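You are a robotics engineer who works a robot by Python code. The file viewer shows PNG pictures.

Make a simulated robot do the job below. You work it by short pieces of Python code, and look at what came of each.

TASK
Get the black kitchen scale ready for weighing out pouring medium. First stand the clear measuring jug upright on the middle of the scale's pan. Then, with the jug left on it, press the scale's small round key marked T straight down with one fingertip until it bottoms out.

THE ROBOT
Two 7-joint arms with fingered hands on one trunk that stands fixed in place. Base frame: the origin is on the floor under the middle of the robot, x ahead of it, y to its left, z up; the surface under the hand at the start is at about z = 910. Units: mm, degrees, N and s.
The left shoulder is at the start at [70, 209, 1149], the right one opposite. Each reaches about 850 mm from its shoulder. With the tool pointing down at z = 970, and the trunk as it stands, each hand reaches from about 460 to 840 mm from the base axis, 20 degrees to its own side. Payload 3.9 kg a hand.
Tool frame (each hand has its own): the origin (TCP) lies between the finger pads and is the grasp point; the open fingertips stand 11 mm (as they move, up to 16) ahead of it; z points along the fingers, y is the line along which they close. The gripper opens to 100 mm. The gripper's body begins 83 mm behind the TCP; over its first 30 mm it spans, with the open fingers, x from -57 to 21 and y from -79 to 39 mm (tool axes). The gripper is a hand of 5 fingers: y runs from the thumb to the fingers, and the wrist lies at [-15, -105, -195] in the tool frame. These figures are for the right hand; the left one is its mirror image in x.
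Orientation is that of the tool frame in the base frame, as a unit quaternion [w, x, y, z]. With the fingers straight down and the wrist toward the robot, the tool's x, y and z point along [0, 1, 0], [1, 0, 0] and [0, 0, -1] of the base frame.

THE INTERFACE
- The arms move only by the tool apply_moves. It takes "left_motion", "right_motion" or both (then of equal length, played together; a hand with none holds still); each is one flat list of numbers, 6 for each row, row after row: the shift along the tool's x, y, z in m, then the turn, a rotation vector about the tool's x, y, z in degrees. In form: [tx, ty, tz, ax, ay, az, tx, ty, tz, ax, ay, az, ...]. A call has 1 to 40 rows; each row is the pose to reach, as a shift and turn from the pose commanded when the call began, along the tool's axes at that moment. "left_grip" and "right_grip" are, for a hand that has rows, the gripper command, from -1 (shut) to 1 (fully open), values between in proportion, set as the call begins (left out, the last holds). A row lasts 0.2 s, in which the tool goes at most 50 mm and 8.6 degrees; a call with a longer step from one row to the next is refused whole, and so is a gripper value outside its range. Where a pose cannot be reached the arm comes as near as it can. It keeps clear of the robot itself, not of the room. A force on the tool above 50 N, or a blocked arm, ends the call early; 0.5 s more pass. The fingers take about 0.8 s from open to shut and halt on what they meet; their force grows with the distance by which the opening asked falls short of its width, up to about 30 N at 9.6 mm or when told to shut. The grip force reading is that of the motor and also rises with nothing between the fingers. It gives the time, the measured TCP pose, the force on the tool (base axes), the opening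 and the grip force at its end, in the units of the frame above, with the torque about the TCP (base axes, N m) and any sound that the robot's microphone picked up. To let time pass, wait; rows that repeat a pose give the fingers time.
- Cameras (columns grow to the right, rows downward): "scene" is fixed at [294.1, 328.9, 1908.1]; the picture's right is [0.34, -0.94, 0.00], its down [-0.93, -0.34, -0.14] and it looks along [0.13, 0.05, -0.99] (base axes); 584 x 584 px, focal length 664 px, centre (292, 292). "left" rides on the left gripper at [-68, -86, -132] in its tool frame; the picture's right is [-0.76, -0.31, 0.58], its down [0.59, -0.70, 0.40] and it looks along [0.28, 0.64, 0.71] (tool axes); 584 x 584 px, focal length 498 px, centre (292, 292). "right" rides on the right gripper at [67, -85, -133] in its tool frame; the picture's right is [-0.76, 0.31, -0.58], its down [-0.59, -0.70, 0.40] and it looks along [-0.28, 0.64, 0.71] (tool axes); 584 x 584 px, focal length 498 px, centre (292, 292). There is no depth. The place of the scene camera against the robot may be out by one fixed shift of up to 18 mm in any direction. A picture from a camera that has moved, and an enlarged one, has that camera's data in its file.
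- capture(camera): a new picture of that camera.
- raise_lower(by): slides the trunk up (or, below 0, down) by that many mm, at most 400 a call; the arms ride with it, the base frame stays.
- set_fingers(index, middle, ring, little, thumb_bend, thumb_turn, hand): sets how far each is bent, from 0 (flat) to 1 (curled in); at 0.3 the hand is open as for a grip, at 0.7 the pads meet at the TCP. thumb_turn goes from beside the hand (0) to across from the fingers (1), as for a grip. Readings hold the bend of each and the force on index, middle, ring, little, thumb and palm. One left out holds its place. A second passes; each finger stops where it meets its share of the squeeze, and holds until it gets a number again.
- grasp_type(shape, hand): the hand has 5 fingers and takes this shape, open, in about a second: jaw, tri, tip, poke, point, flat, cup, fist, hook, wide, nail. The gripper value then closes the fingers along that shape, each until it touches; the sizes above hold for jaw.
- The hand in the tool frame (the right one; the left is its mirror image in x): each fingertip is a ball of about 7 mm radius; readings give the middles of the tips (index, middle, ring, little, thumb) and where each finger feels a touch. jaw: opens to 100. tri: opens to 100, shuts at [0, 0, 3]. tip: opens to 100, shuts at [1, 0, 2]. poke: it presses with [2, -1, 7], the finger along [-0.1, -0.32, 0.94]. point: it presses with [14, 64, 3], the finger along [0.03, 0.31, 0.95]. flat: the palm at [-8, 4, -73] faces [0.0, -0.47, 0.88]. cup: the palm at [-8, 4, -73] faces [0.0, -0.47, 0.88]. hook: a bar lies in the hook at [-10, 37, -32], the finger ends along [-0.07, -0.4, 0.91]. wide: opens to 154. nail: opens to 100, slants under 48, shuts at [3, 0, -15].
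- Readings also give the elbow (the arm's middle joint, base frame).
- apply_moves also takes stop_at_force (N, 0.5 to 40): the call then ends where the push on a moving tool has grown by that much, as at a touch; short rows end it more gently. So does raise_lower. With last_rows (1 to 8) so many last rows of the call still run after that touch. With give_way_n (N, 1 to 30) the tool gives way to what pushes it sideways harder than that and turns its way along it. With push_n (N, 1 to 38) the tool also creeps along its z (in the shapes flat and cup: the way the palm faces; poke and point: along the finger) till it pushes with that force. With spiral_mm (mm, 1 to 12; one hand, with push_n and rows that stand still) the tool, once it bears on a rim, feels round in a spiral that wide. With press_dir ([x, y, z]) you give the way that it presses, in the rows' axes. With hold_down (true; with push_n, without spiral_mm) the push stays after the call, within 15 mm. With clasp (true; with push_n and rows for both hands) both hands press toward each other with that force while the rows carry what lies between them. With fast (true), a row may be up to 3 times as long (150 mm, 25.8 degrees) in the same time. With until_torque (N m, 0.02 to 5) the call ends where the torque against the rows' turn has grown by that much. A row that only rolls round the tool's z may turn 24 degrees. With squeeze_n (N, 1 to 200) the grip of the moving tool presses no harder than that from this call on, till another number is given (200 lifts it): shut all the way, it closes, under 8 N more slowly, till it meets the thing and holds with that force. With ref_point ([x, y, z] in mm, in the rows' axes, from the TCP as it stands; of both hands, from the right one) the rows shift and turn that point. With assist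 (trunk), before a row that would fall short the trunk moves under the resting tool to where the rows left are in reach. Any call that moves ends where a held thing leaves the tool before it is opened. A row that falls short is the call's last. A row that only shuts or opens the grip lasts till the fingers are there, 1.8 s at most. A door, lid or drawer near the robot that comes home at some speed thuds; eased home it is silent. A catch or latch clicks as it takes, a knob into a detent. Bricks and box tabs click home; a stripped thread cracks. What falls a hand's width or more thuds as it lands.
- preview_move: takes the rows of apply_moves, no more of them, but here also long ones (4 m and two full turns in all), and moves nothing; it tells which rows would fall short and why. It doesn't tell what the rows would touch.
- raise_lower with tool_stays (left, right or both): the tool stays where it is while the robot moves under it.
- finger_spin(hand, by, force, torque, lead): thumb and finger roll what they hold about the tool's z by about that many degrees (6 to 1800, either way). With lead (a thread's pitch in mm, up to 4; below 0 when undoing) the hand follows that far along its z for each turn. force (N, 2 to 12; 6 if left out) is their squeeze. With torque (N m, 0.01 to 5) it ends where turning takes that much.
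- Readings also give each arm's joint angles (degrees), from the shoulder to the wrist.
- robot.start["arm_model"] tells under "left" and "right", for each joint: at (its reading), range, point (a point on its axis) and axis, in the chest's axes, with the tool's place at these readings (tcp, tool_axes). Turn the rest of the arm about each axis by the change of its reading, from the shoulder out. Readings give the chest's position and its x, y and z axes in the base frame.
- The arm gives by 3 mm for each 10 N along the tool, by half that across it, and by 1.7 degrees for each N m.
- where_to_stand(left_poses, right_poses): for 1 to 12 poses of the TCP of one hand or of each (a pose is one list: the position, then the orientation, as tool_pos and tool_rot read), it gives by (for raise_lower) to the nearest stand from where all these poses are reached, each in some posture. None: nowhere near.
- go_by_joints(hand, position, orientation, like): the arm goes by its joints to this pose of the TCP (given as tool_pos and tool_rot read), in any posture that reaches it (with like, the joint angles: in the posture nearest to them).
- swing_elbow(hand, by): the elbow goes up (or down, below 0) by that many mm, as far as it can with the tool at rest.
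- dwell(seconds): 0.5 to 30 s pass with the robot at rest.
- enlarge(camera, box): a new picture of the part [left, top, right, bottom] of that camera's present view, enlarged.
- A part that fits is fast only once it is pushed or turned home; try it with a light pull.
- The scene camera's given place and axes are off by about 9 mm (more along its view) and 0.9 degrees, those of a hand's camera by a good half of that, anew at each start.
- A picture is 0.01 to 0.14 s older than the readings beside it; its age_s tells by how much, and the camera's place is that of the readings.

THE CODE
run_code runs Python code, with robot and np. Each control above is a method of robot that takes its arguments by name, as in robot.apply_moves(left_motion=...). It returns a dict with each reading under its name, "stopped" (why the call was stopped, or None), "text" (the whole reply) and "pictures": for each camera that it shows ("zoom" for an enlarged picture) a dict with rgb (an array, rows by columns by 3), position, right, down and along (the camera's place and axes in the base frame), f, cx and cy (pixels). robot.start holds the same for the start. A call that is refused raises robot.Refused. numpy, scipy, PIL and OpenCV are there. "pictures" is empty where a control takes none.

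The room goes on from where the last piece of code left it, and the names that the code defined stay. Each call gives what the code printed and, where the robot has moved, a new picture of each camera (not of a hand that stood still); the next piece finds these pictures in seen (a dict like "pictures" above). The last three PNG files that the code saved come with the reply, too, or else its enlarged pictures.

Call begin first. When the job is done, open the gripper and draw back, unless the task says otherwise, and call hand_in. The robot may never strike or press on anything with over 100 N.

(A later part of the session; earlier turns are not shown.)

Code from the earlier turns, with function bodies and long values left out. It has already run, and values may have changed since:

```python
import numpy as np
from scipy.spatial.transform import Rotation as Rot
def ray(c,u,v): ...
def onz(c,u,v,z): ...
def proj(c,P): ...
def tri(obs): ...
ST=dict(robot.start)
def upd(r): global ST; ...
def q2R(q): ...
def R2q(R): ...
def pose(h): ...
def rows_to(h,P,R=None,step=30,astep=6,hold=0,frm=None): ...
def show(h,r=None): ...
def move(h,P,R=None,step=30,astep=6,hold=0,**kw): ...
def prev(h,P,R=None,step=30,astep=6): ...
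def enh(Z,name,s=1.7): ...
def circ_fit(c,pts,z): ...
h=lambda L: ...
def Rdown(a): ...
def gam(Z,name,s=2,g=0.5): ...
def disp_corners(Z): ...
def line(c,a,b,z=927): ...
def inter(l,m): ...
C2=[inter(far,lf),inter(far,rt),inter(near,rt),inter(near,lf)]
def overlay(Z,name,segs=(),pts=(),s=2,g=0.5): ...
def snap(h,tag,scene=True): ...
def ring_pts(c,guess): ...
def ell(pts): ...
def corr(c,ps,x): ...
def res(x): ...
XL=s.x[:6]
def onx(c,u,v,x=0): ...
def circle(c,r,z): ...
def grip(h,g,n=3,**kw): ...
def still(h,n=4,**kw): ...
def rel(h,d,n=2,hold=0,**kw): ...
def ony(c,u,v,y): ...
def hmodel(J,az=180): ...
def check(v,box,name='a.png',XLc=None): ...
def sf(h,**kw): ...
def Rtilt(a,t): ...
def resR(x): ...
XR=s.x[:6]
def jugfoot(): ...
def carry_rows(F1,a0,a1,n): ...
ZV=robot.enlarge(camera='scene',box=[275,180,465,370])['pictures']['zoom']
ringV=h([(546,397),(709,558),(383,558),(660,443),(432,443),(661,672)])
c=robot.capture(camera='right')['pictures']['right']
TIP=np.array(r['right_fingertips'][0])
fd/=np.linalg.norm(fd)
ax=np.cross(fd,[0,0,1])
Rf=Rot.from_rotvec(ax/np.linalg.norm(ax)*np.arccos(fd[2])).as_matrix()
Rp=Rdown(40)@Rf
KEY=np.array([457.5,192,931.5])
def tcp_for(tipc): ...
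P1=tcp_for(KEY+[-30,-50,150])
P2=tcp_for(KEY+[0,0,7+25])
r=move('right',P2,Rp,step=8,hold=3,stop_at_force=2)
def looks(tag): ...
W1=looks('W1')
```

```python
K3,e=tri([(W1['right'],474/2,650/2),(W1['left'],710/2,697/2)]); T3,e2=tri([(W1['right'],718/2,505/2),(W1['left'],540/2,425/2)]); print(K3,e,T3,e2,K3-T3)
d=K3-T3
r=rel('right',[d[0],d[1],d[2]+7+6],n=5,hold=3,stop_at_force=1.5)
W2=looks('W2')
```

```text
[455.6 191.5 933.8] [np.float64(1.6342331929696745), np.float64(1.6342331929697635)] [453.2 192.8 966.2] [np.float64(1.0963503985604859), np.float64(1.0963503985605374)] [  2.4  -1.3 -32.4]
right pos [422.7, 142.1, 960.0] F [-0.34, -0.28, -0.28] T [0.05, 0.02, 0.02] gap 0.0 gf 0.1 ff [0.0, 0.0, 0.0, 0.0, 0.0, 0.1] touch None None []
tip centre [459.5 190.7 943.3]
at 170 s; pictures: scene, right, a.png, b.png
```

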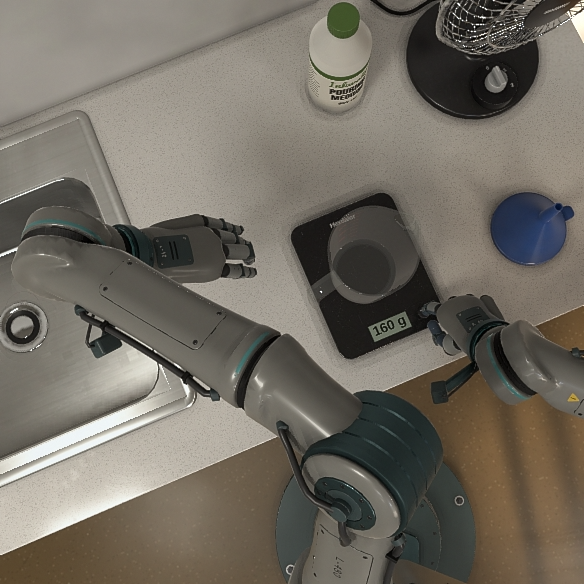

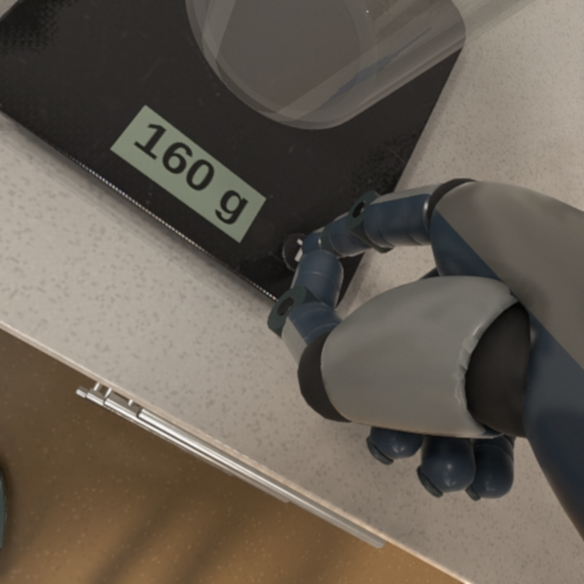

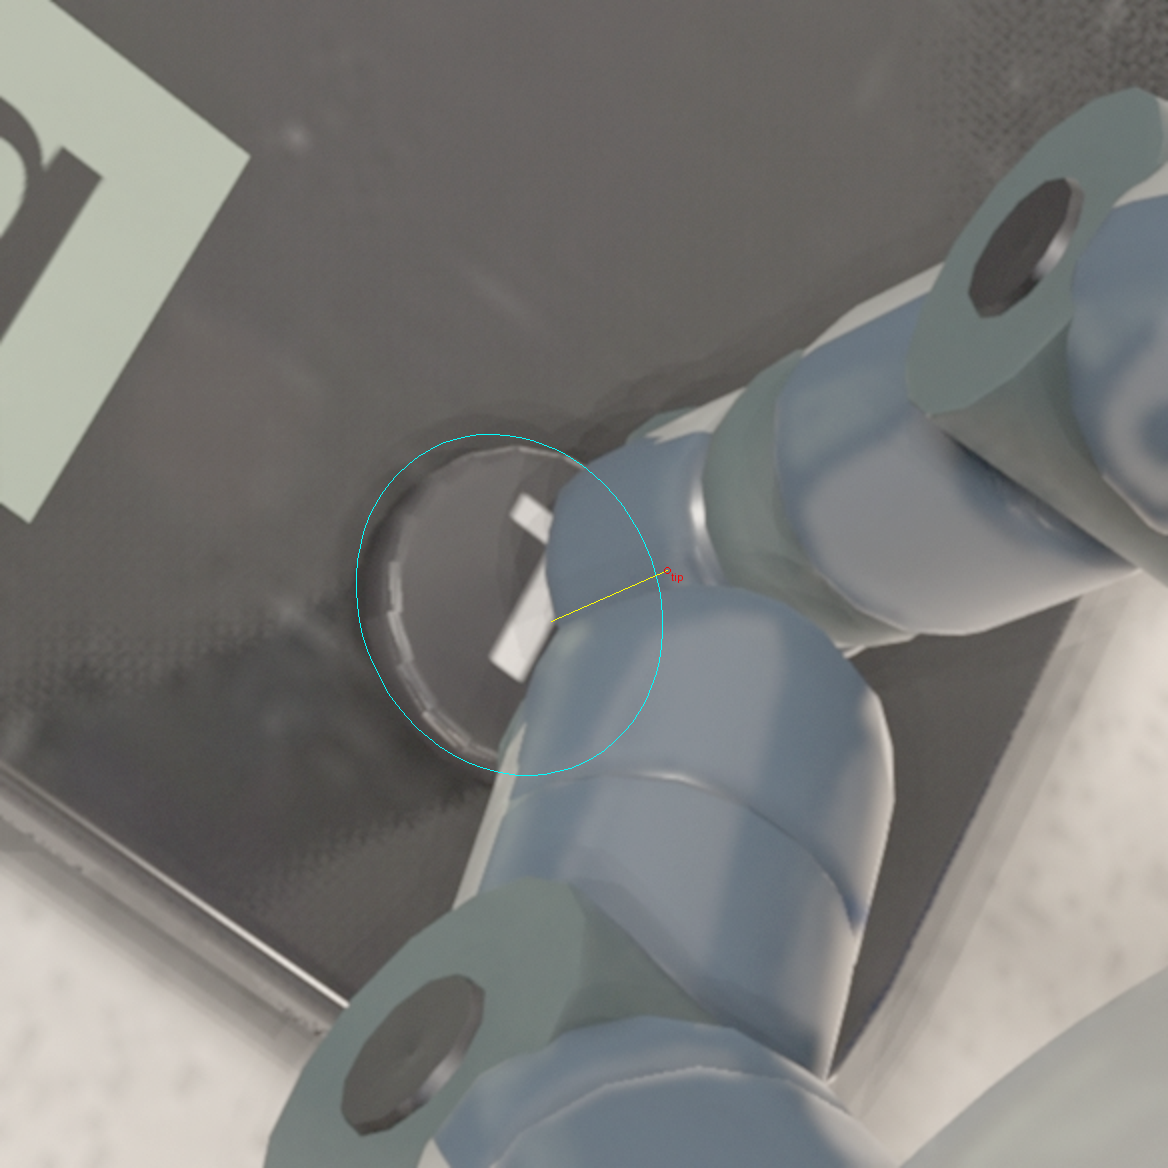

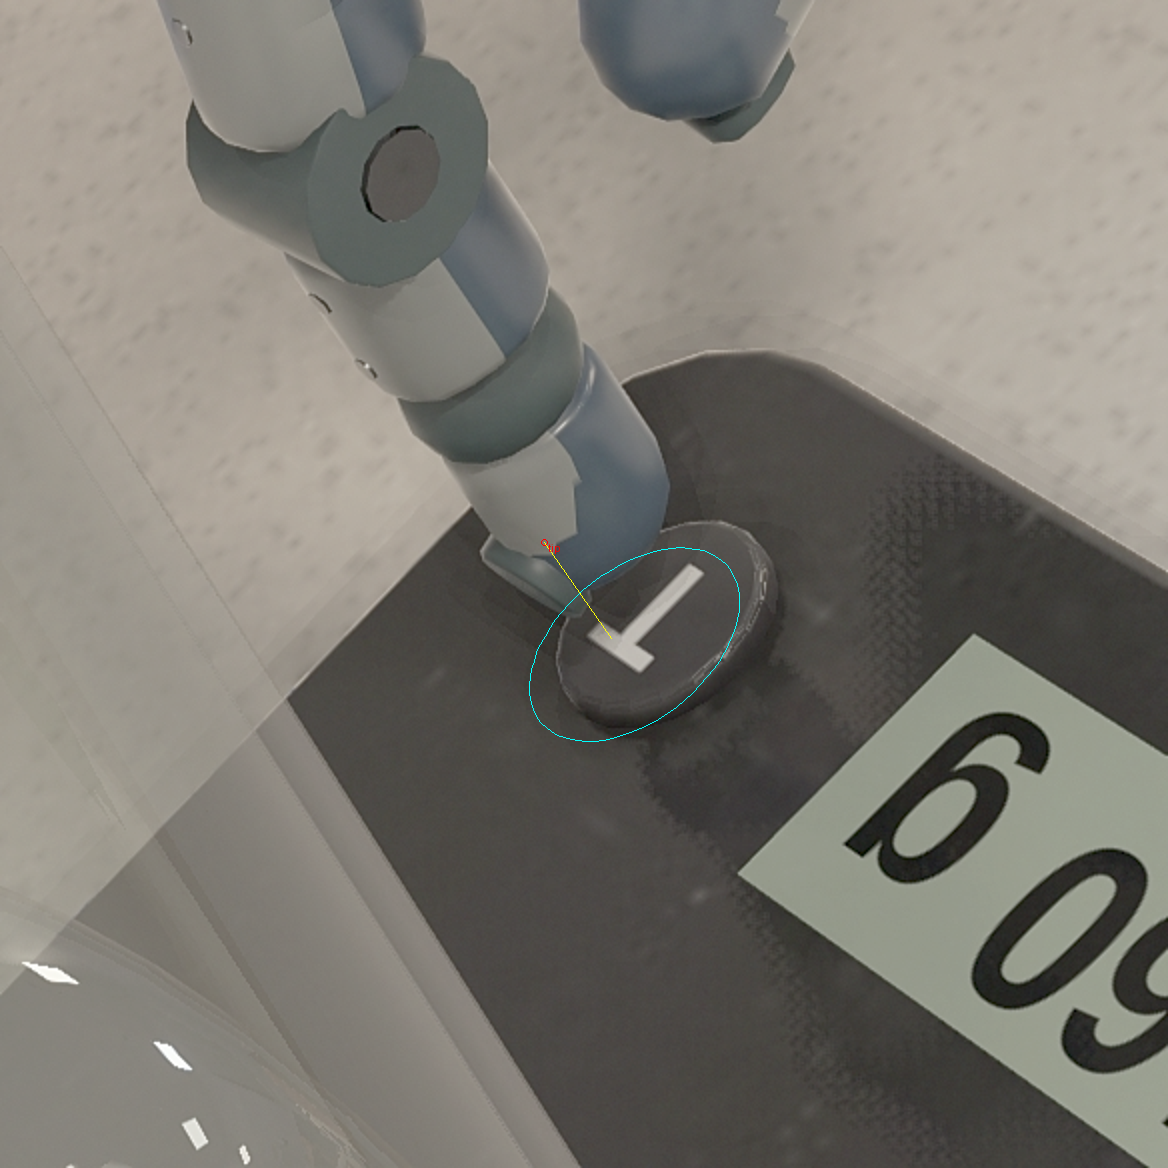

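```python
r=rel('right',[-2.0,0,0],n=1,hold=3)
LOG=[]
for i in range(16):
    r=rel('right',[0,0,-1.0 if i else -2.5],n=1,hold=3)
    fz=r['right_mean force'][2]; LOG.append((r['right_tool_pos'][2],fz,r['right_fingertips'][0]))
    ex=[l for l in r['text'].split('\n') if not l.startswith(('left','right','time','trunk','chest'))]
    if ex: print('   >>',ex)
    if fz>6.5 or r['stopped']: break
print(LOG)
W3=looks('W3')
```

```text
right pos [419.9, 142.8, 960.6] F [-0.12, 0.33, 0.11] T [0.01, 0.01, -0.03] gap 0.0 gf 0.1 ff [0.1, 0.0, 0.1, 0.1, 0.1, 0.0] touch None None []
right pos [420.4, 141.7, 956.9] F [-0.02, -0.23, 0.18] T [0.0, 0.02, 0.02] gap 0.0 gf 0.0 ff [0.1, 0.1, 0.0, 0.1, 0.0, 0.0] touch None None []
right pos [420.8, 141.9, 957.1] F [-0.07, -0.11, 0.12] T [-0.01, 0.0, -0.02] gap 0.0 gf 0.0 ff [0.1, 0.1, 0.0, 0.1, 0.0, 0.1] touch None None []
right pos [420.8, 141.9, 957.2] F [0.18, 0.24, -0.11] T [-0.01, 0.03, -0.02] gap 0.0 gf 0.0 ff [0.0, 0.0, 0.0, 0.1, 0.0, 0.0] touch None None []
right pos [420.1, 142.4, 954.1] F [0.0, 0.2, 0.4] T [0.02, -0.02, 0.0] gap 0.0 gf 0.1 ff [0.0, 0.0, 0.0, 0.0, 0.1, 0.1] touch None None []
right pos [419.4, 141.8, 954.1] F [0.04, 0.18, -0.12] T [-0.01, -0.03, 0.0] gap 0.0 gf 0.1 ff [0.0, 0.0, 0.0, 0.0, 0.0, 0.0] touch None None []
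right pos [419.8, 142.8, 954.6] F [0.02, -0.13, 0.72] T [0.03, -0.01, 0.0] gap 0.0 gf 0.1 ff [0.3, 0.0, 0.0, 0.0, 0.0, 0.0] touch [[14.2, 64.5, 2.5], None, None, None, None] None []
right pos [419.2, 142.2, 953.4] F [0.09, -0.28, 0.96] T [0.03, -0.02, -0.02] gap 0.0 gf 0.1 ff [1.1, 0.1, 0.1, 0.0, 0.0, 0.0] touch [[14.0, 65.9, 3.0], None, None, None, None] None []
right pos [420.3, 143.2, 952.4] F [-0.14, -0.29, 1.7] T [0.09, -0.12, 0.01] gap 0.0 gf 0.1 ff [1.7, 0.1, 0.1, 0.0, 0.0, 0.0] touch [[14.4, 67.5, 1.2], None, None, None, None] None ['heard: click']
   >> ['heard: click']
right pos [420.2, 143.2, 951.9] F [-0.05, -0.66, 1.94] T [0.11, -0.06, -0.01] gap 0.0 gf 0.1 ff [2.0, 0.0, 0.0, 0.0, 0.0, 0.1] touch [[12.7, 67.0, 0.9], None, None, None, None] None []
right pos [420.3, 142.3, 951.0] F [0.15, -0.44, 2.95] T [0.15, -0.12, -0.01] gap 0.0 gf 0.1 ff [3.0, 0.0, 0.1, 0.1, 0.0, 0.1] touch [[15.4, 68.1, 1.0], None, None, None, None] None []
right pos [420.2, 142.4, 950.8] F [-0.17, -0.95, 4.06] T [0.19, -0.17, -0.02] gap 93.2 gf 0.1 ff [4.2, 0.0, 0.0, 0.0, 0.1, 0.0] touch [[15.0, 67.9, 1.3], None, None, None, None] None []
right pos [420.1, 142.5, 950.5] F [-0.22, -0.9, 5.71] T [0.32, -0.23, -0.02] gap 93.2 gf 0.1 ff [5.9, 0.1, 0.1, 0.0, 0.1, 0.0] touch [[14.7, 67.3, 0.8], None, None, None, None] None []
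right pos [420.5, 143.5, 949.5] F [-0.38, -0.96, 6.92] T [0.37, -0.28, -0.06] gap 93.2 gf 0.0 ff [6.9, 0.0, 0.0, 0.0, 0.1, 0.1] touch [[14.4, 68.0, 0.0], None, None, None, None] None []
[(956.9, 0.18, [13.7, 61.6, -3.2]), (957.1, 0.12, [13.7, 61.6, -3.2]), (957.2, -0.11, [13.7, 61.6, -3.2]), (954.1, 0.4, [13.7, 61.6, -3.2]), (954.1, -0.12, [13.7, 61.6, -3.2]), (954.6, 0.72, [13.7, 61.6, -3.2]), (953.4, 0.96, [13.7, 61.6, -3.2]), (952.4, 1.7, [13.7, 61.6, -3.2]), (951.9, 1.94, [13.7, 61.6, -3.2]), (951.0, 2.95, [13.7, 61.6, -3.2]), (950.8, 4.06, [13.7, 61.6, -3.2]), (950.5, 5.71, [13.7, 61.6, -3.2]), (949.5, 6.92, [14.1, 61.6, -4.7])]
tip centre [457.7 192.8 935.5]
at 182 s; pictures: scene, right, a.png, b.png
```

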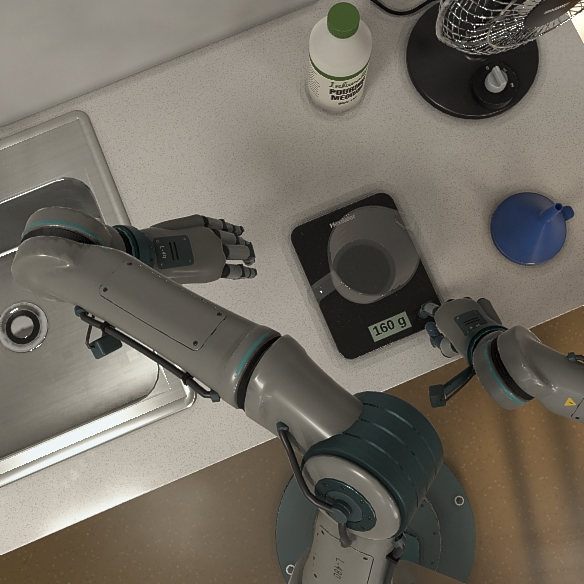

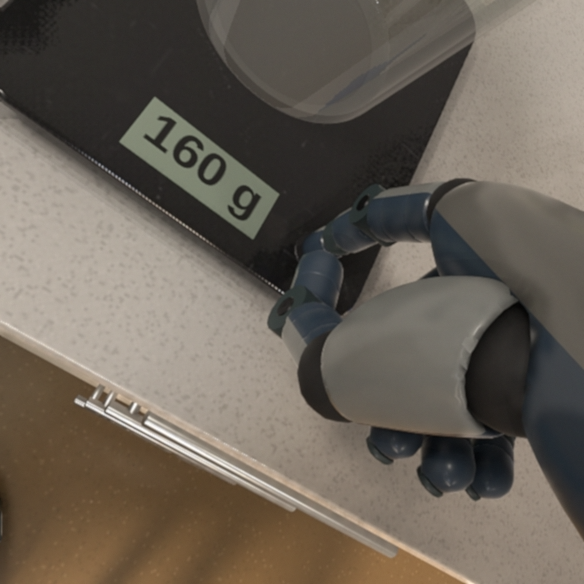

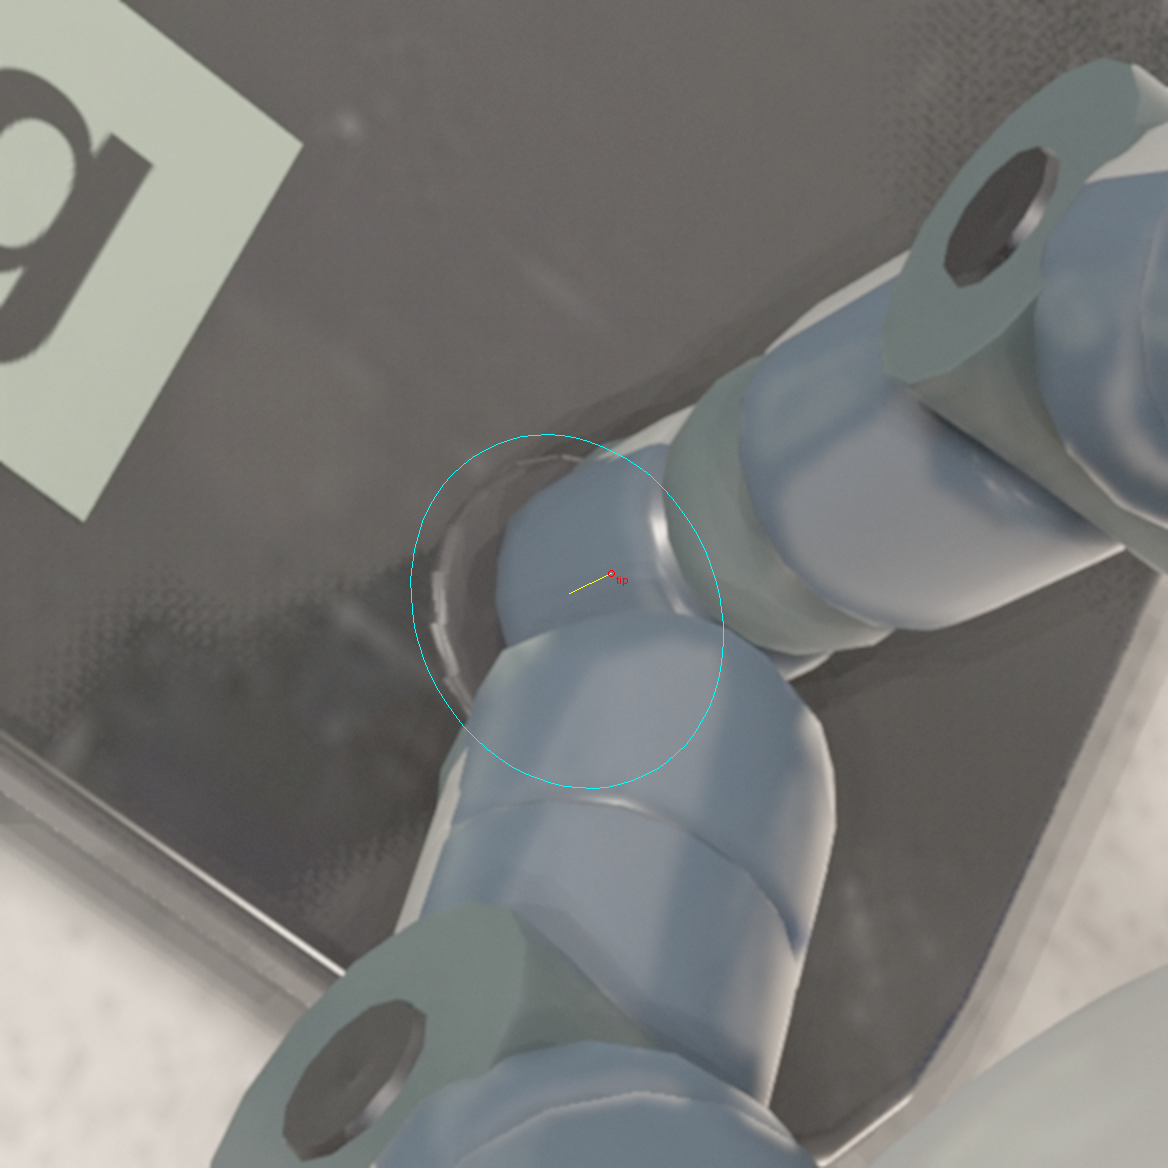

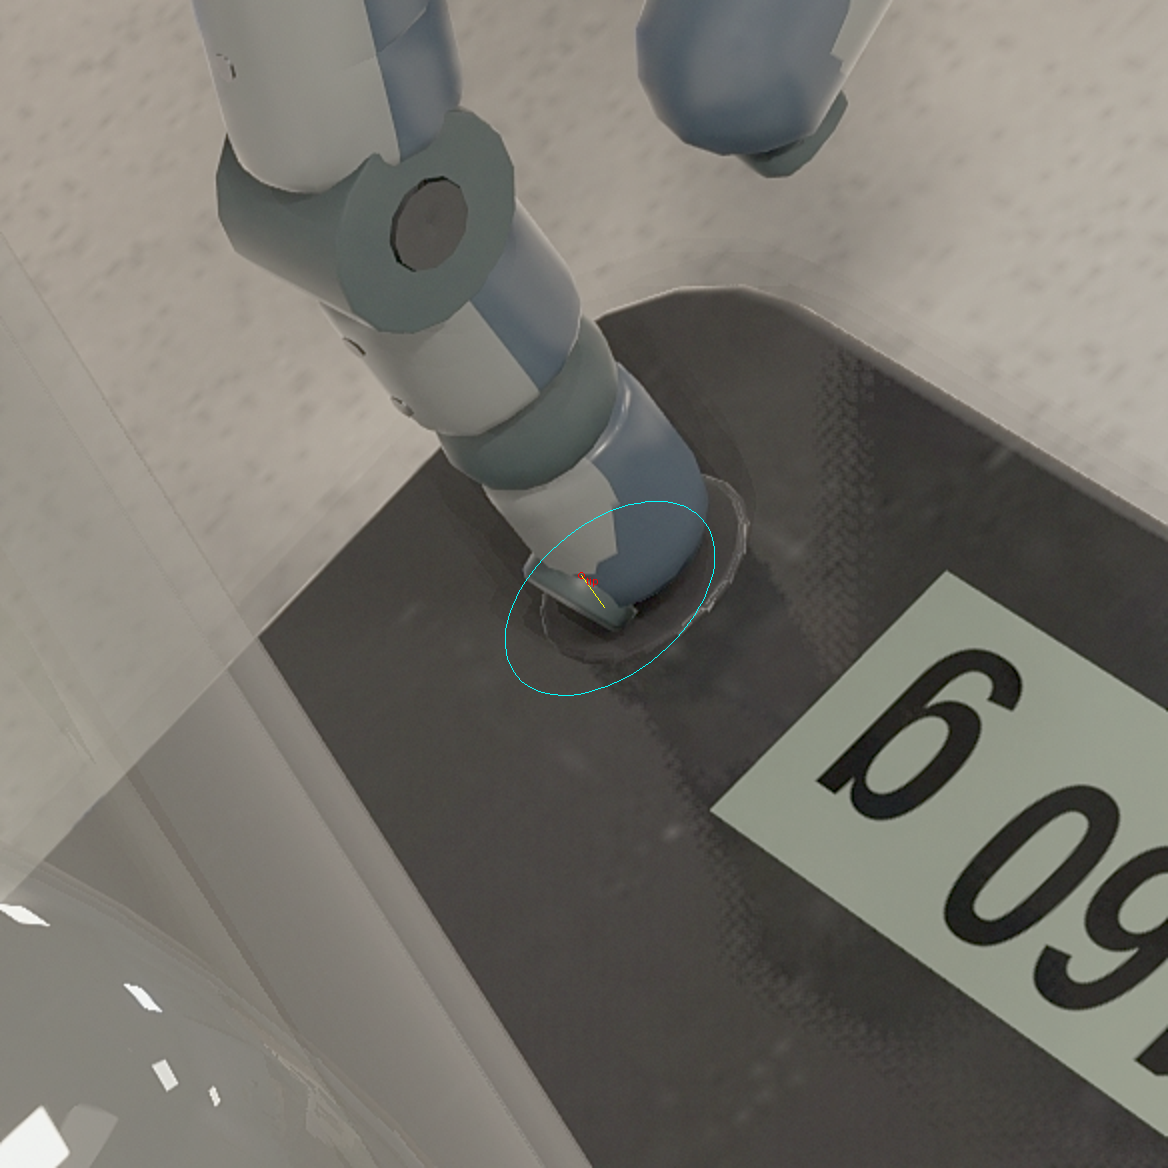

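```python
r=rel('right',[0,0,35],n=5,hold=2)
r=upd(robot.dwell(seconds=2))
W4=looks('W4')
```

```text
right pos [419.4, 141.9, 980.7] F [-0.21, 0.0, 0.38] T [0.03, 0.01, -0.03] gap 0.0 gf 0.1 ff [0.0, 0.0, 0.0, 0.0, 0.0, 0.1] touch None None []
tip centre [456.4 190.9 963.4]
at 186 s; pictures: scene, right, a.png, b.png
```

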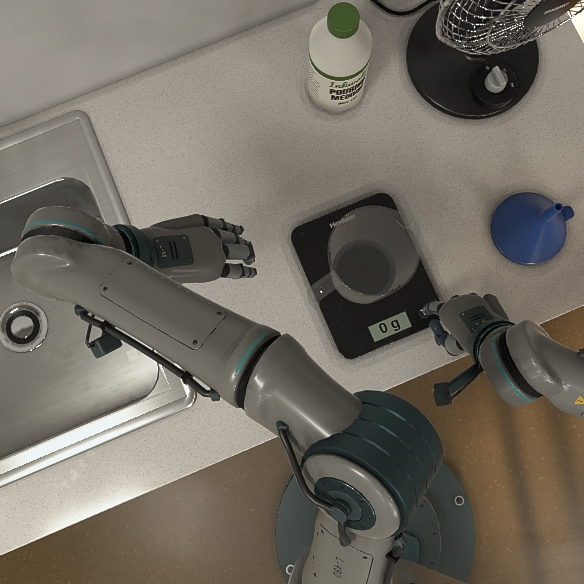

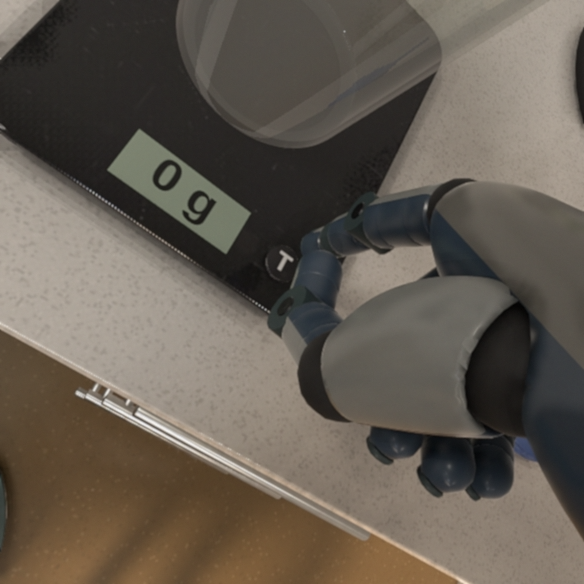

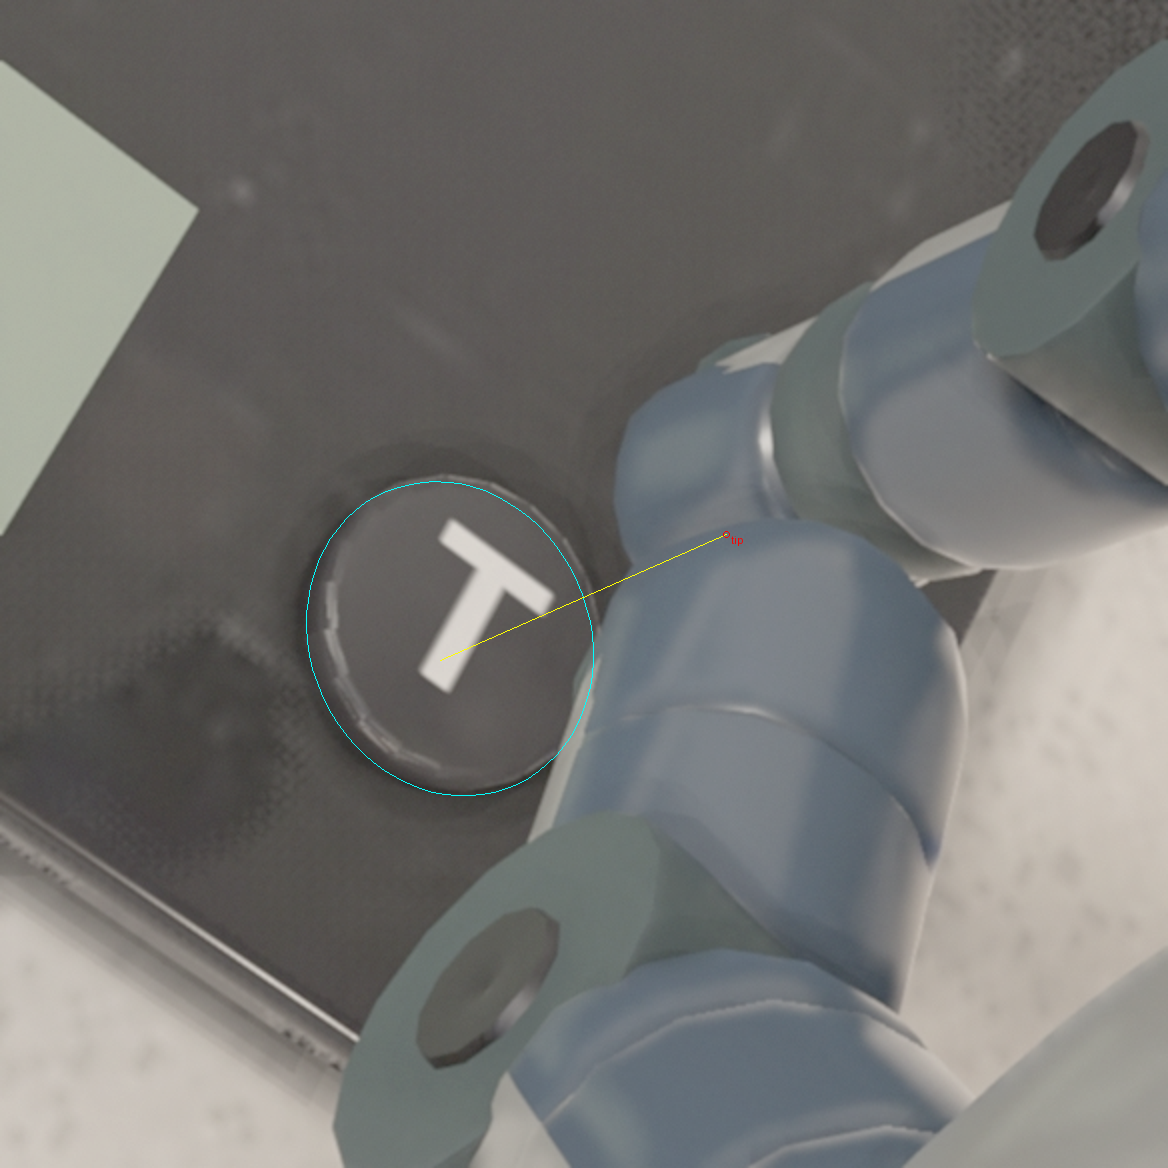

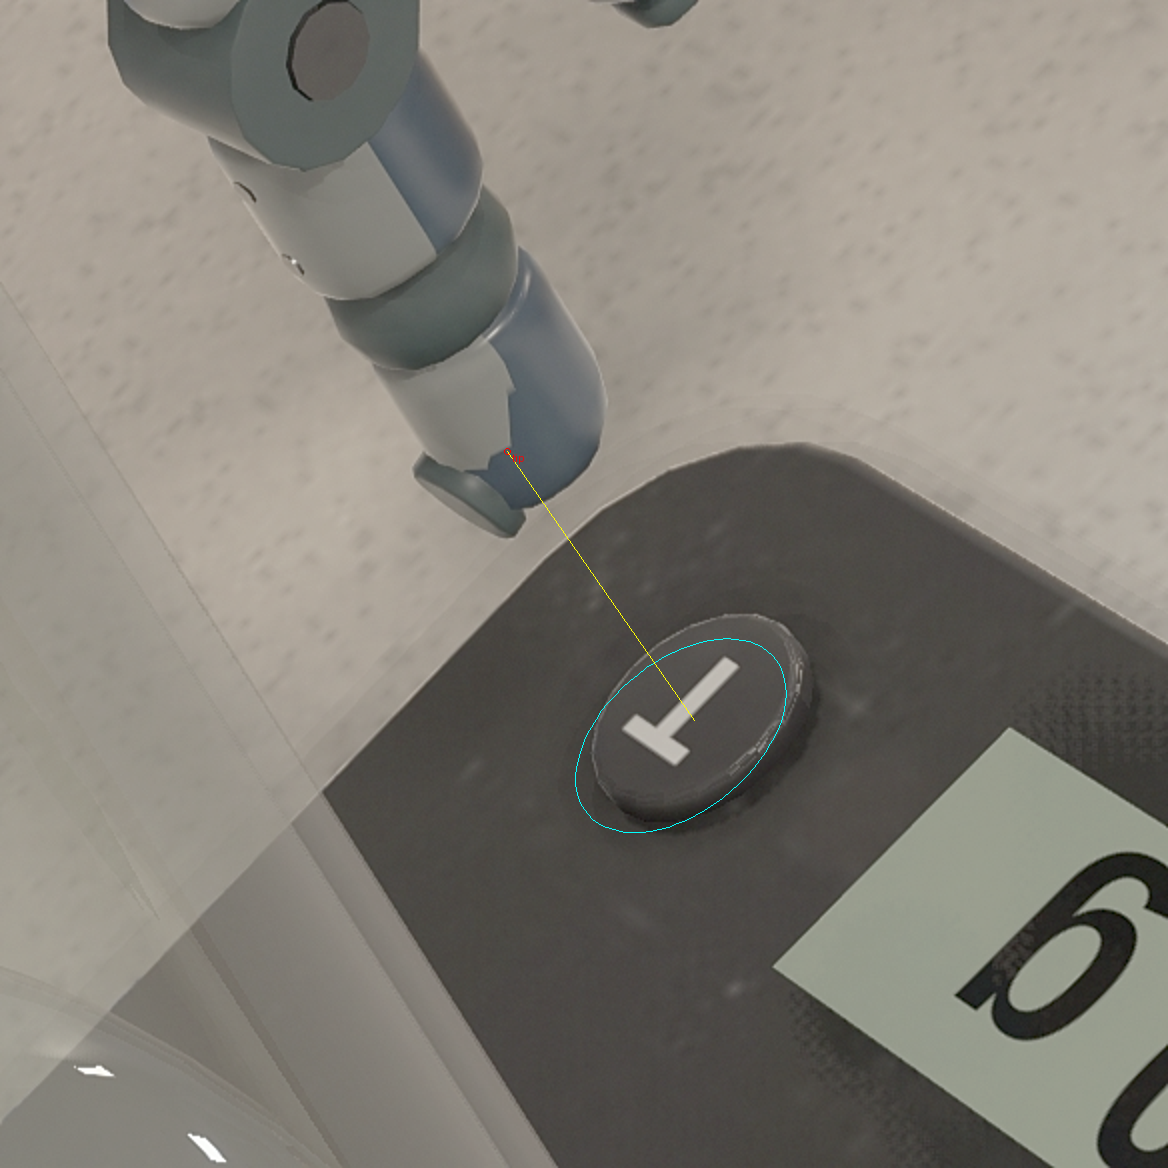

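```python
r=move('right',P1,Rp,step=20)
prev('right',[400,0,1180],Rdown(30)); r=move('right',[400,0,1180],Rdown(30),hold=1)
r=upd(robot.grasp_type(shape='jaw',hand='right'))
prev('left',[380,540,1190],Rdown(-20)); r=move('left',[380,540,1190],Rdown(-20),hold=1,left_grip=1)
r=upd(robot.dwell(seconds=2)); print(r['left_finger_gap'],r['right_finger_gap'])
ZW=robot.enlarge(camera='scene',box=[275,180,465,370])['pictures']['zoom']; gam(ZW,'b.png',2,0.6)
```

```text
right t 187.7 pos [392.1, 93.9, 1099.2] rot [-0.054, 0.417, 0.896, -0.146] F [-0.6, -0.5, -0.2] T [-0.02, 0.0, 0.02] gap 0.0 gf 0.1 ff [0.0, 0.0, 0.0, 0.0, 0.0, 0.0] stopped None
   joints [114.0, 18.4, 95.2, 103.7, 68.5, 102.1, -164.6] elbow [326.4, -271.6, 1266.7] chest [-0.1, -1.2, 1148.4]
every row is in reach
right fingertips at the last pose, as now bent (base frame): [[446.0, 43.0, 1183.0], [388.0, -18.0, 1225.0], [392.0, -30.0, 1231.0], [399.0, -39.0, 1234.0], [417.0, 31.0, 1204.0]]
right t 189.3 pos [398.2, 0.1, 1179.9] rot [0.0, 0.5, 0.866, -0.005] F [-1.0, 0.4, 0.0] T [-0.01, 0.01, 0.02] gap 0.0 gf 0.0 ff [0.1, 0.0, 0.1, 0.1, 0.0, 0.0] stopped None
   joints [119.2, 42.1, 103.8, 120.2, 65.3, 101.6, -158.4] elbow [269.7, -381.0, 1266.7] chest [1.2, -0.8, 1147.2]
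every row is in reach
left fingertips at the last pose, as now bent (base frame): [[430.0, 517.0, 1190.0], [438.0, 533.0, 1186.0], [444.0, 547.0, 1190.0], [446.0, 565.0, 1210.0], [326.0, 562.0, 1187.0]]
left t 192.0 pos [380.1, 541.6, 1189.4] rot [0.003, 0.822, 0.57, -0.005] F [0.0, -0.1, -0.2] T [-0.02, -0.03, -0.02] gap 99.1 gf 0.0 ff [0.0, 0.0, 0.0, 0.0, 0.0, 0.0] stopped None
   joints [133.7, 4.1, -93.3, 84.9, -148.2, 134.4, 24.3] elbow [273.8, 257.8, 1346.3] chest [-1.0, 0.0, 1147.1]
99.1 99.7
at 194 s; pictures: scene, right, left, b.png
```

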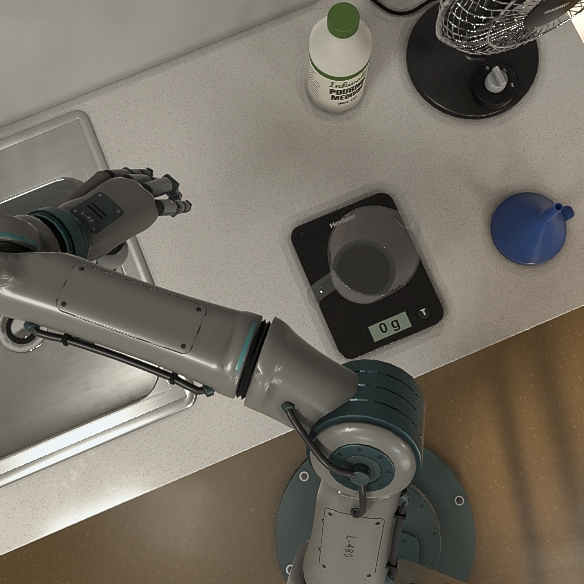

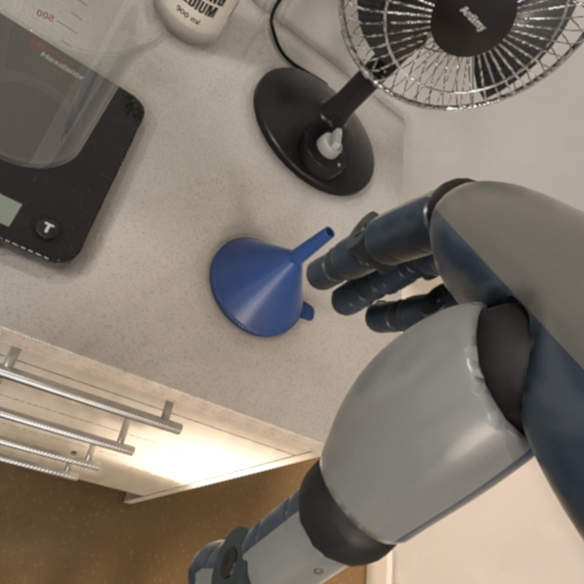

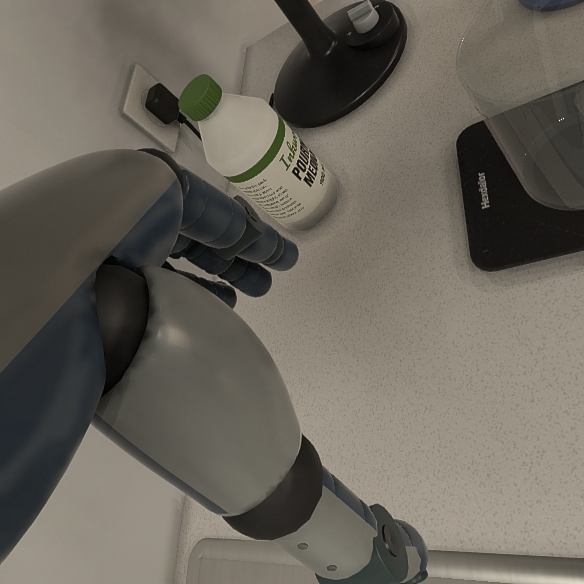

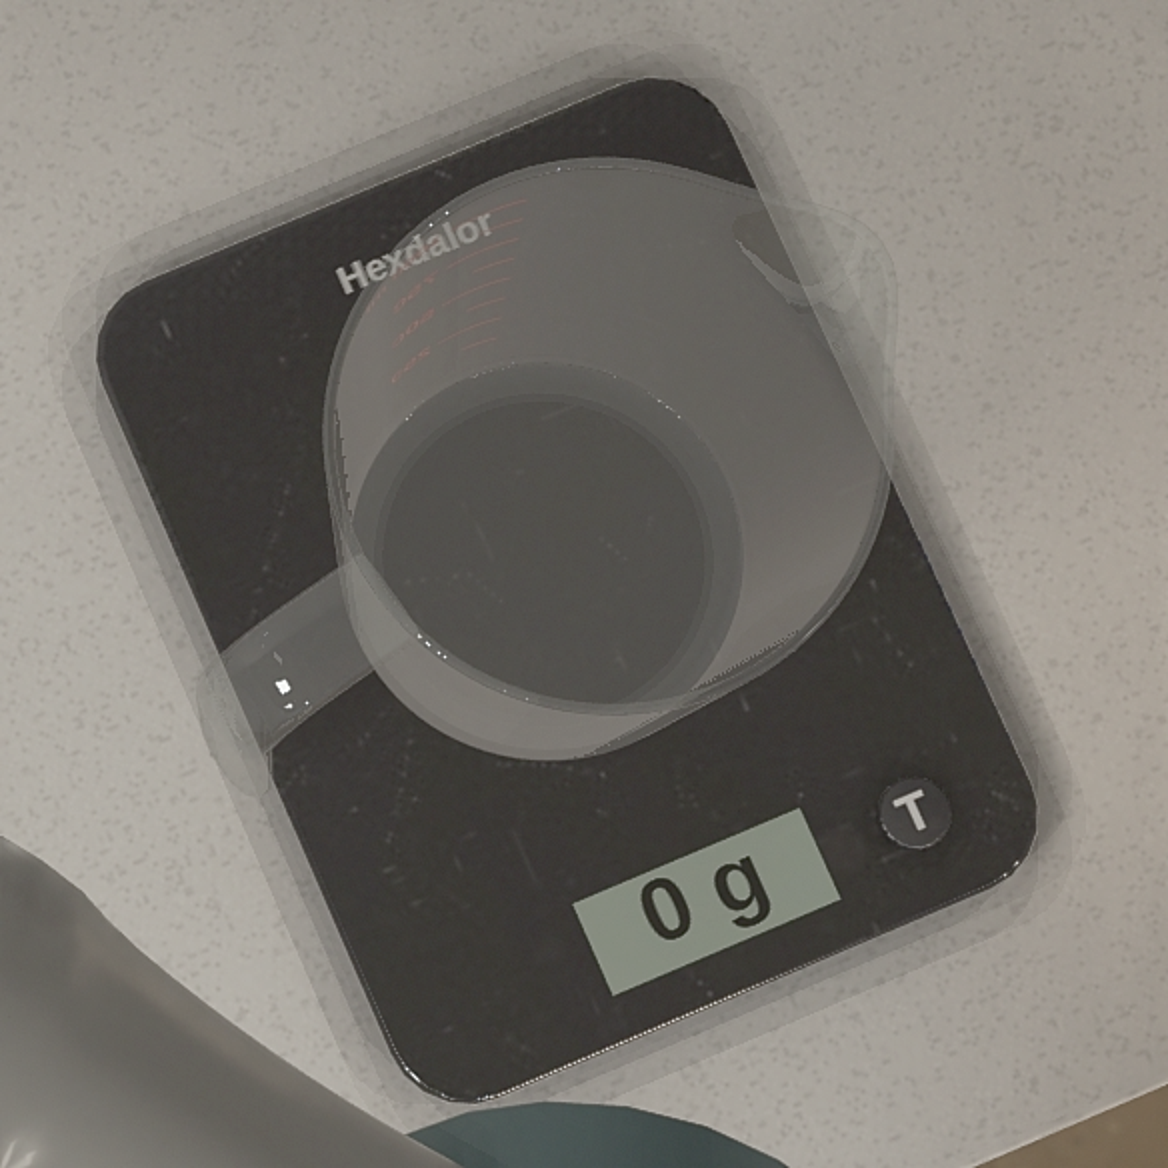

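Request:
hand_in()

```text
Handed in.
```

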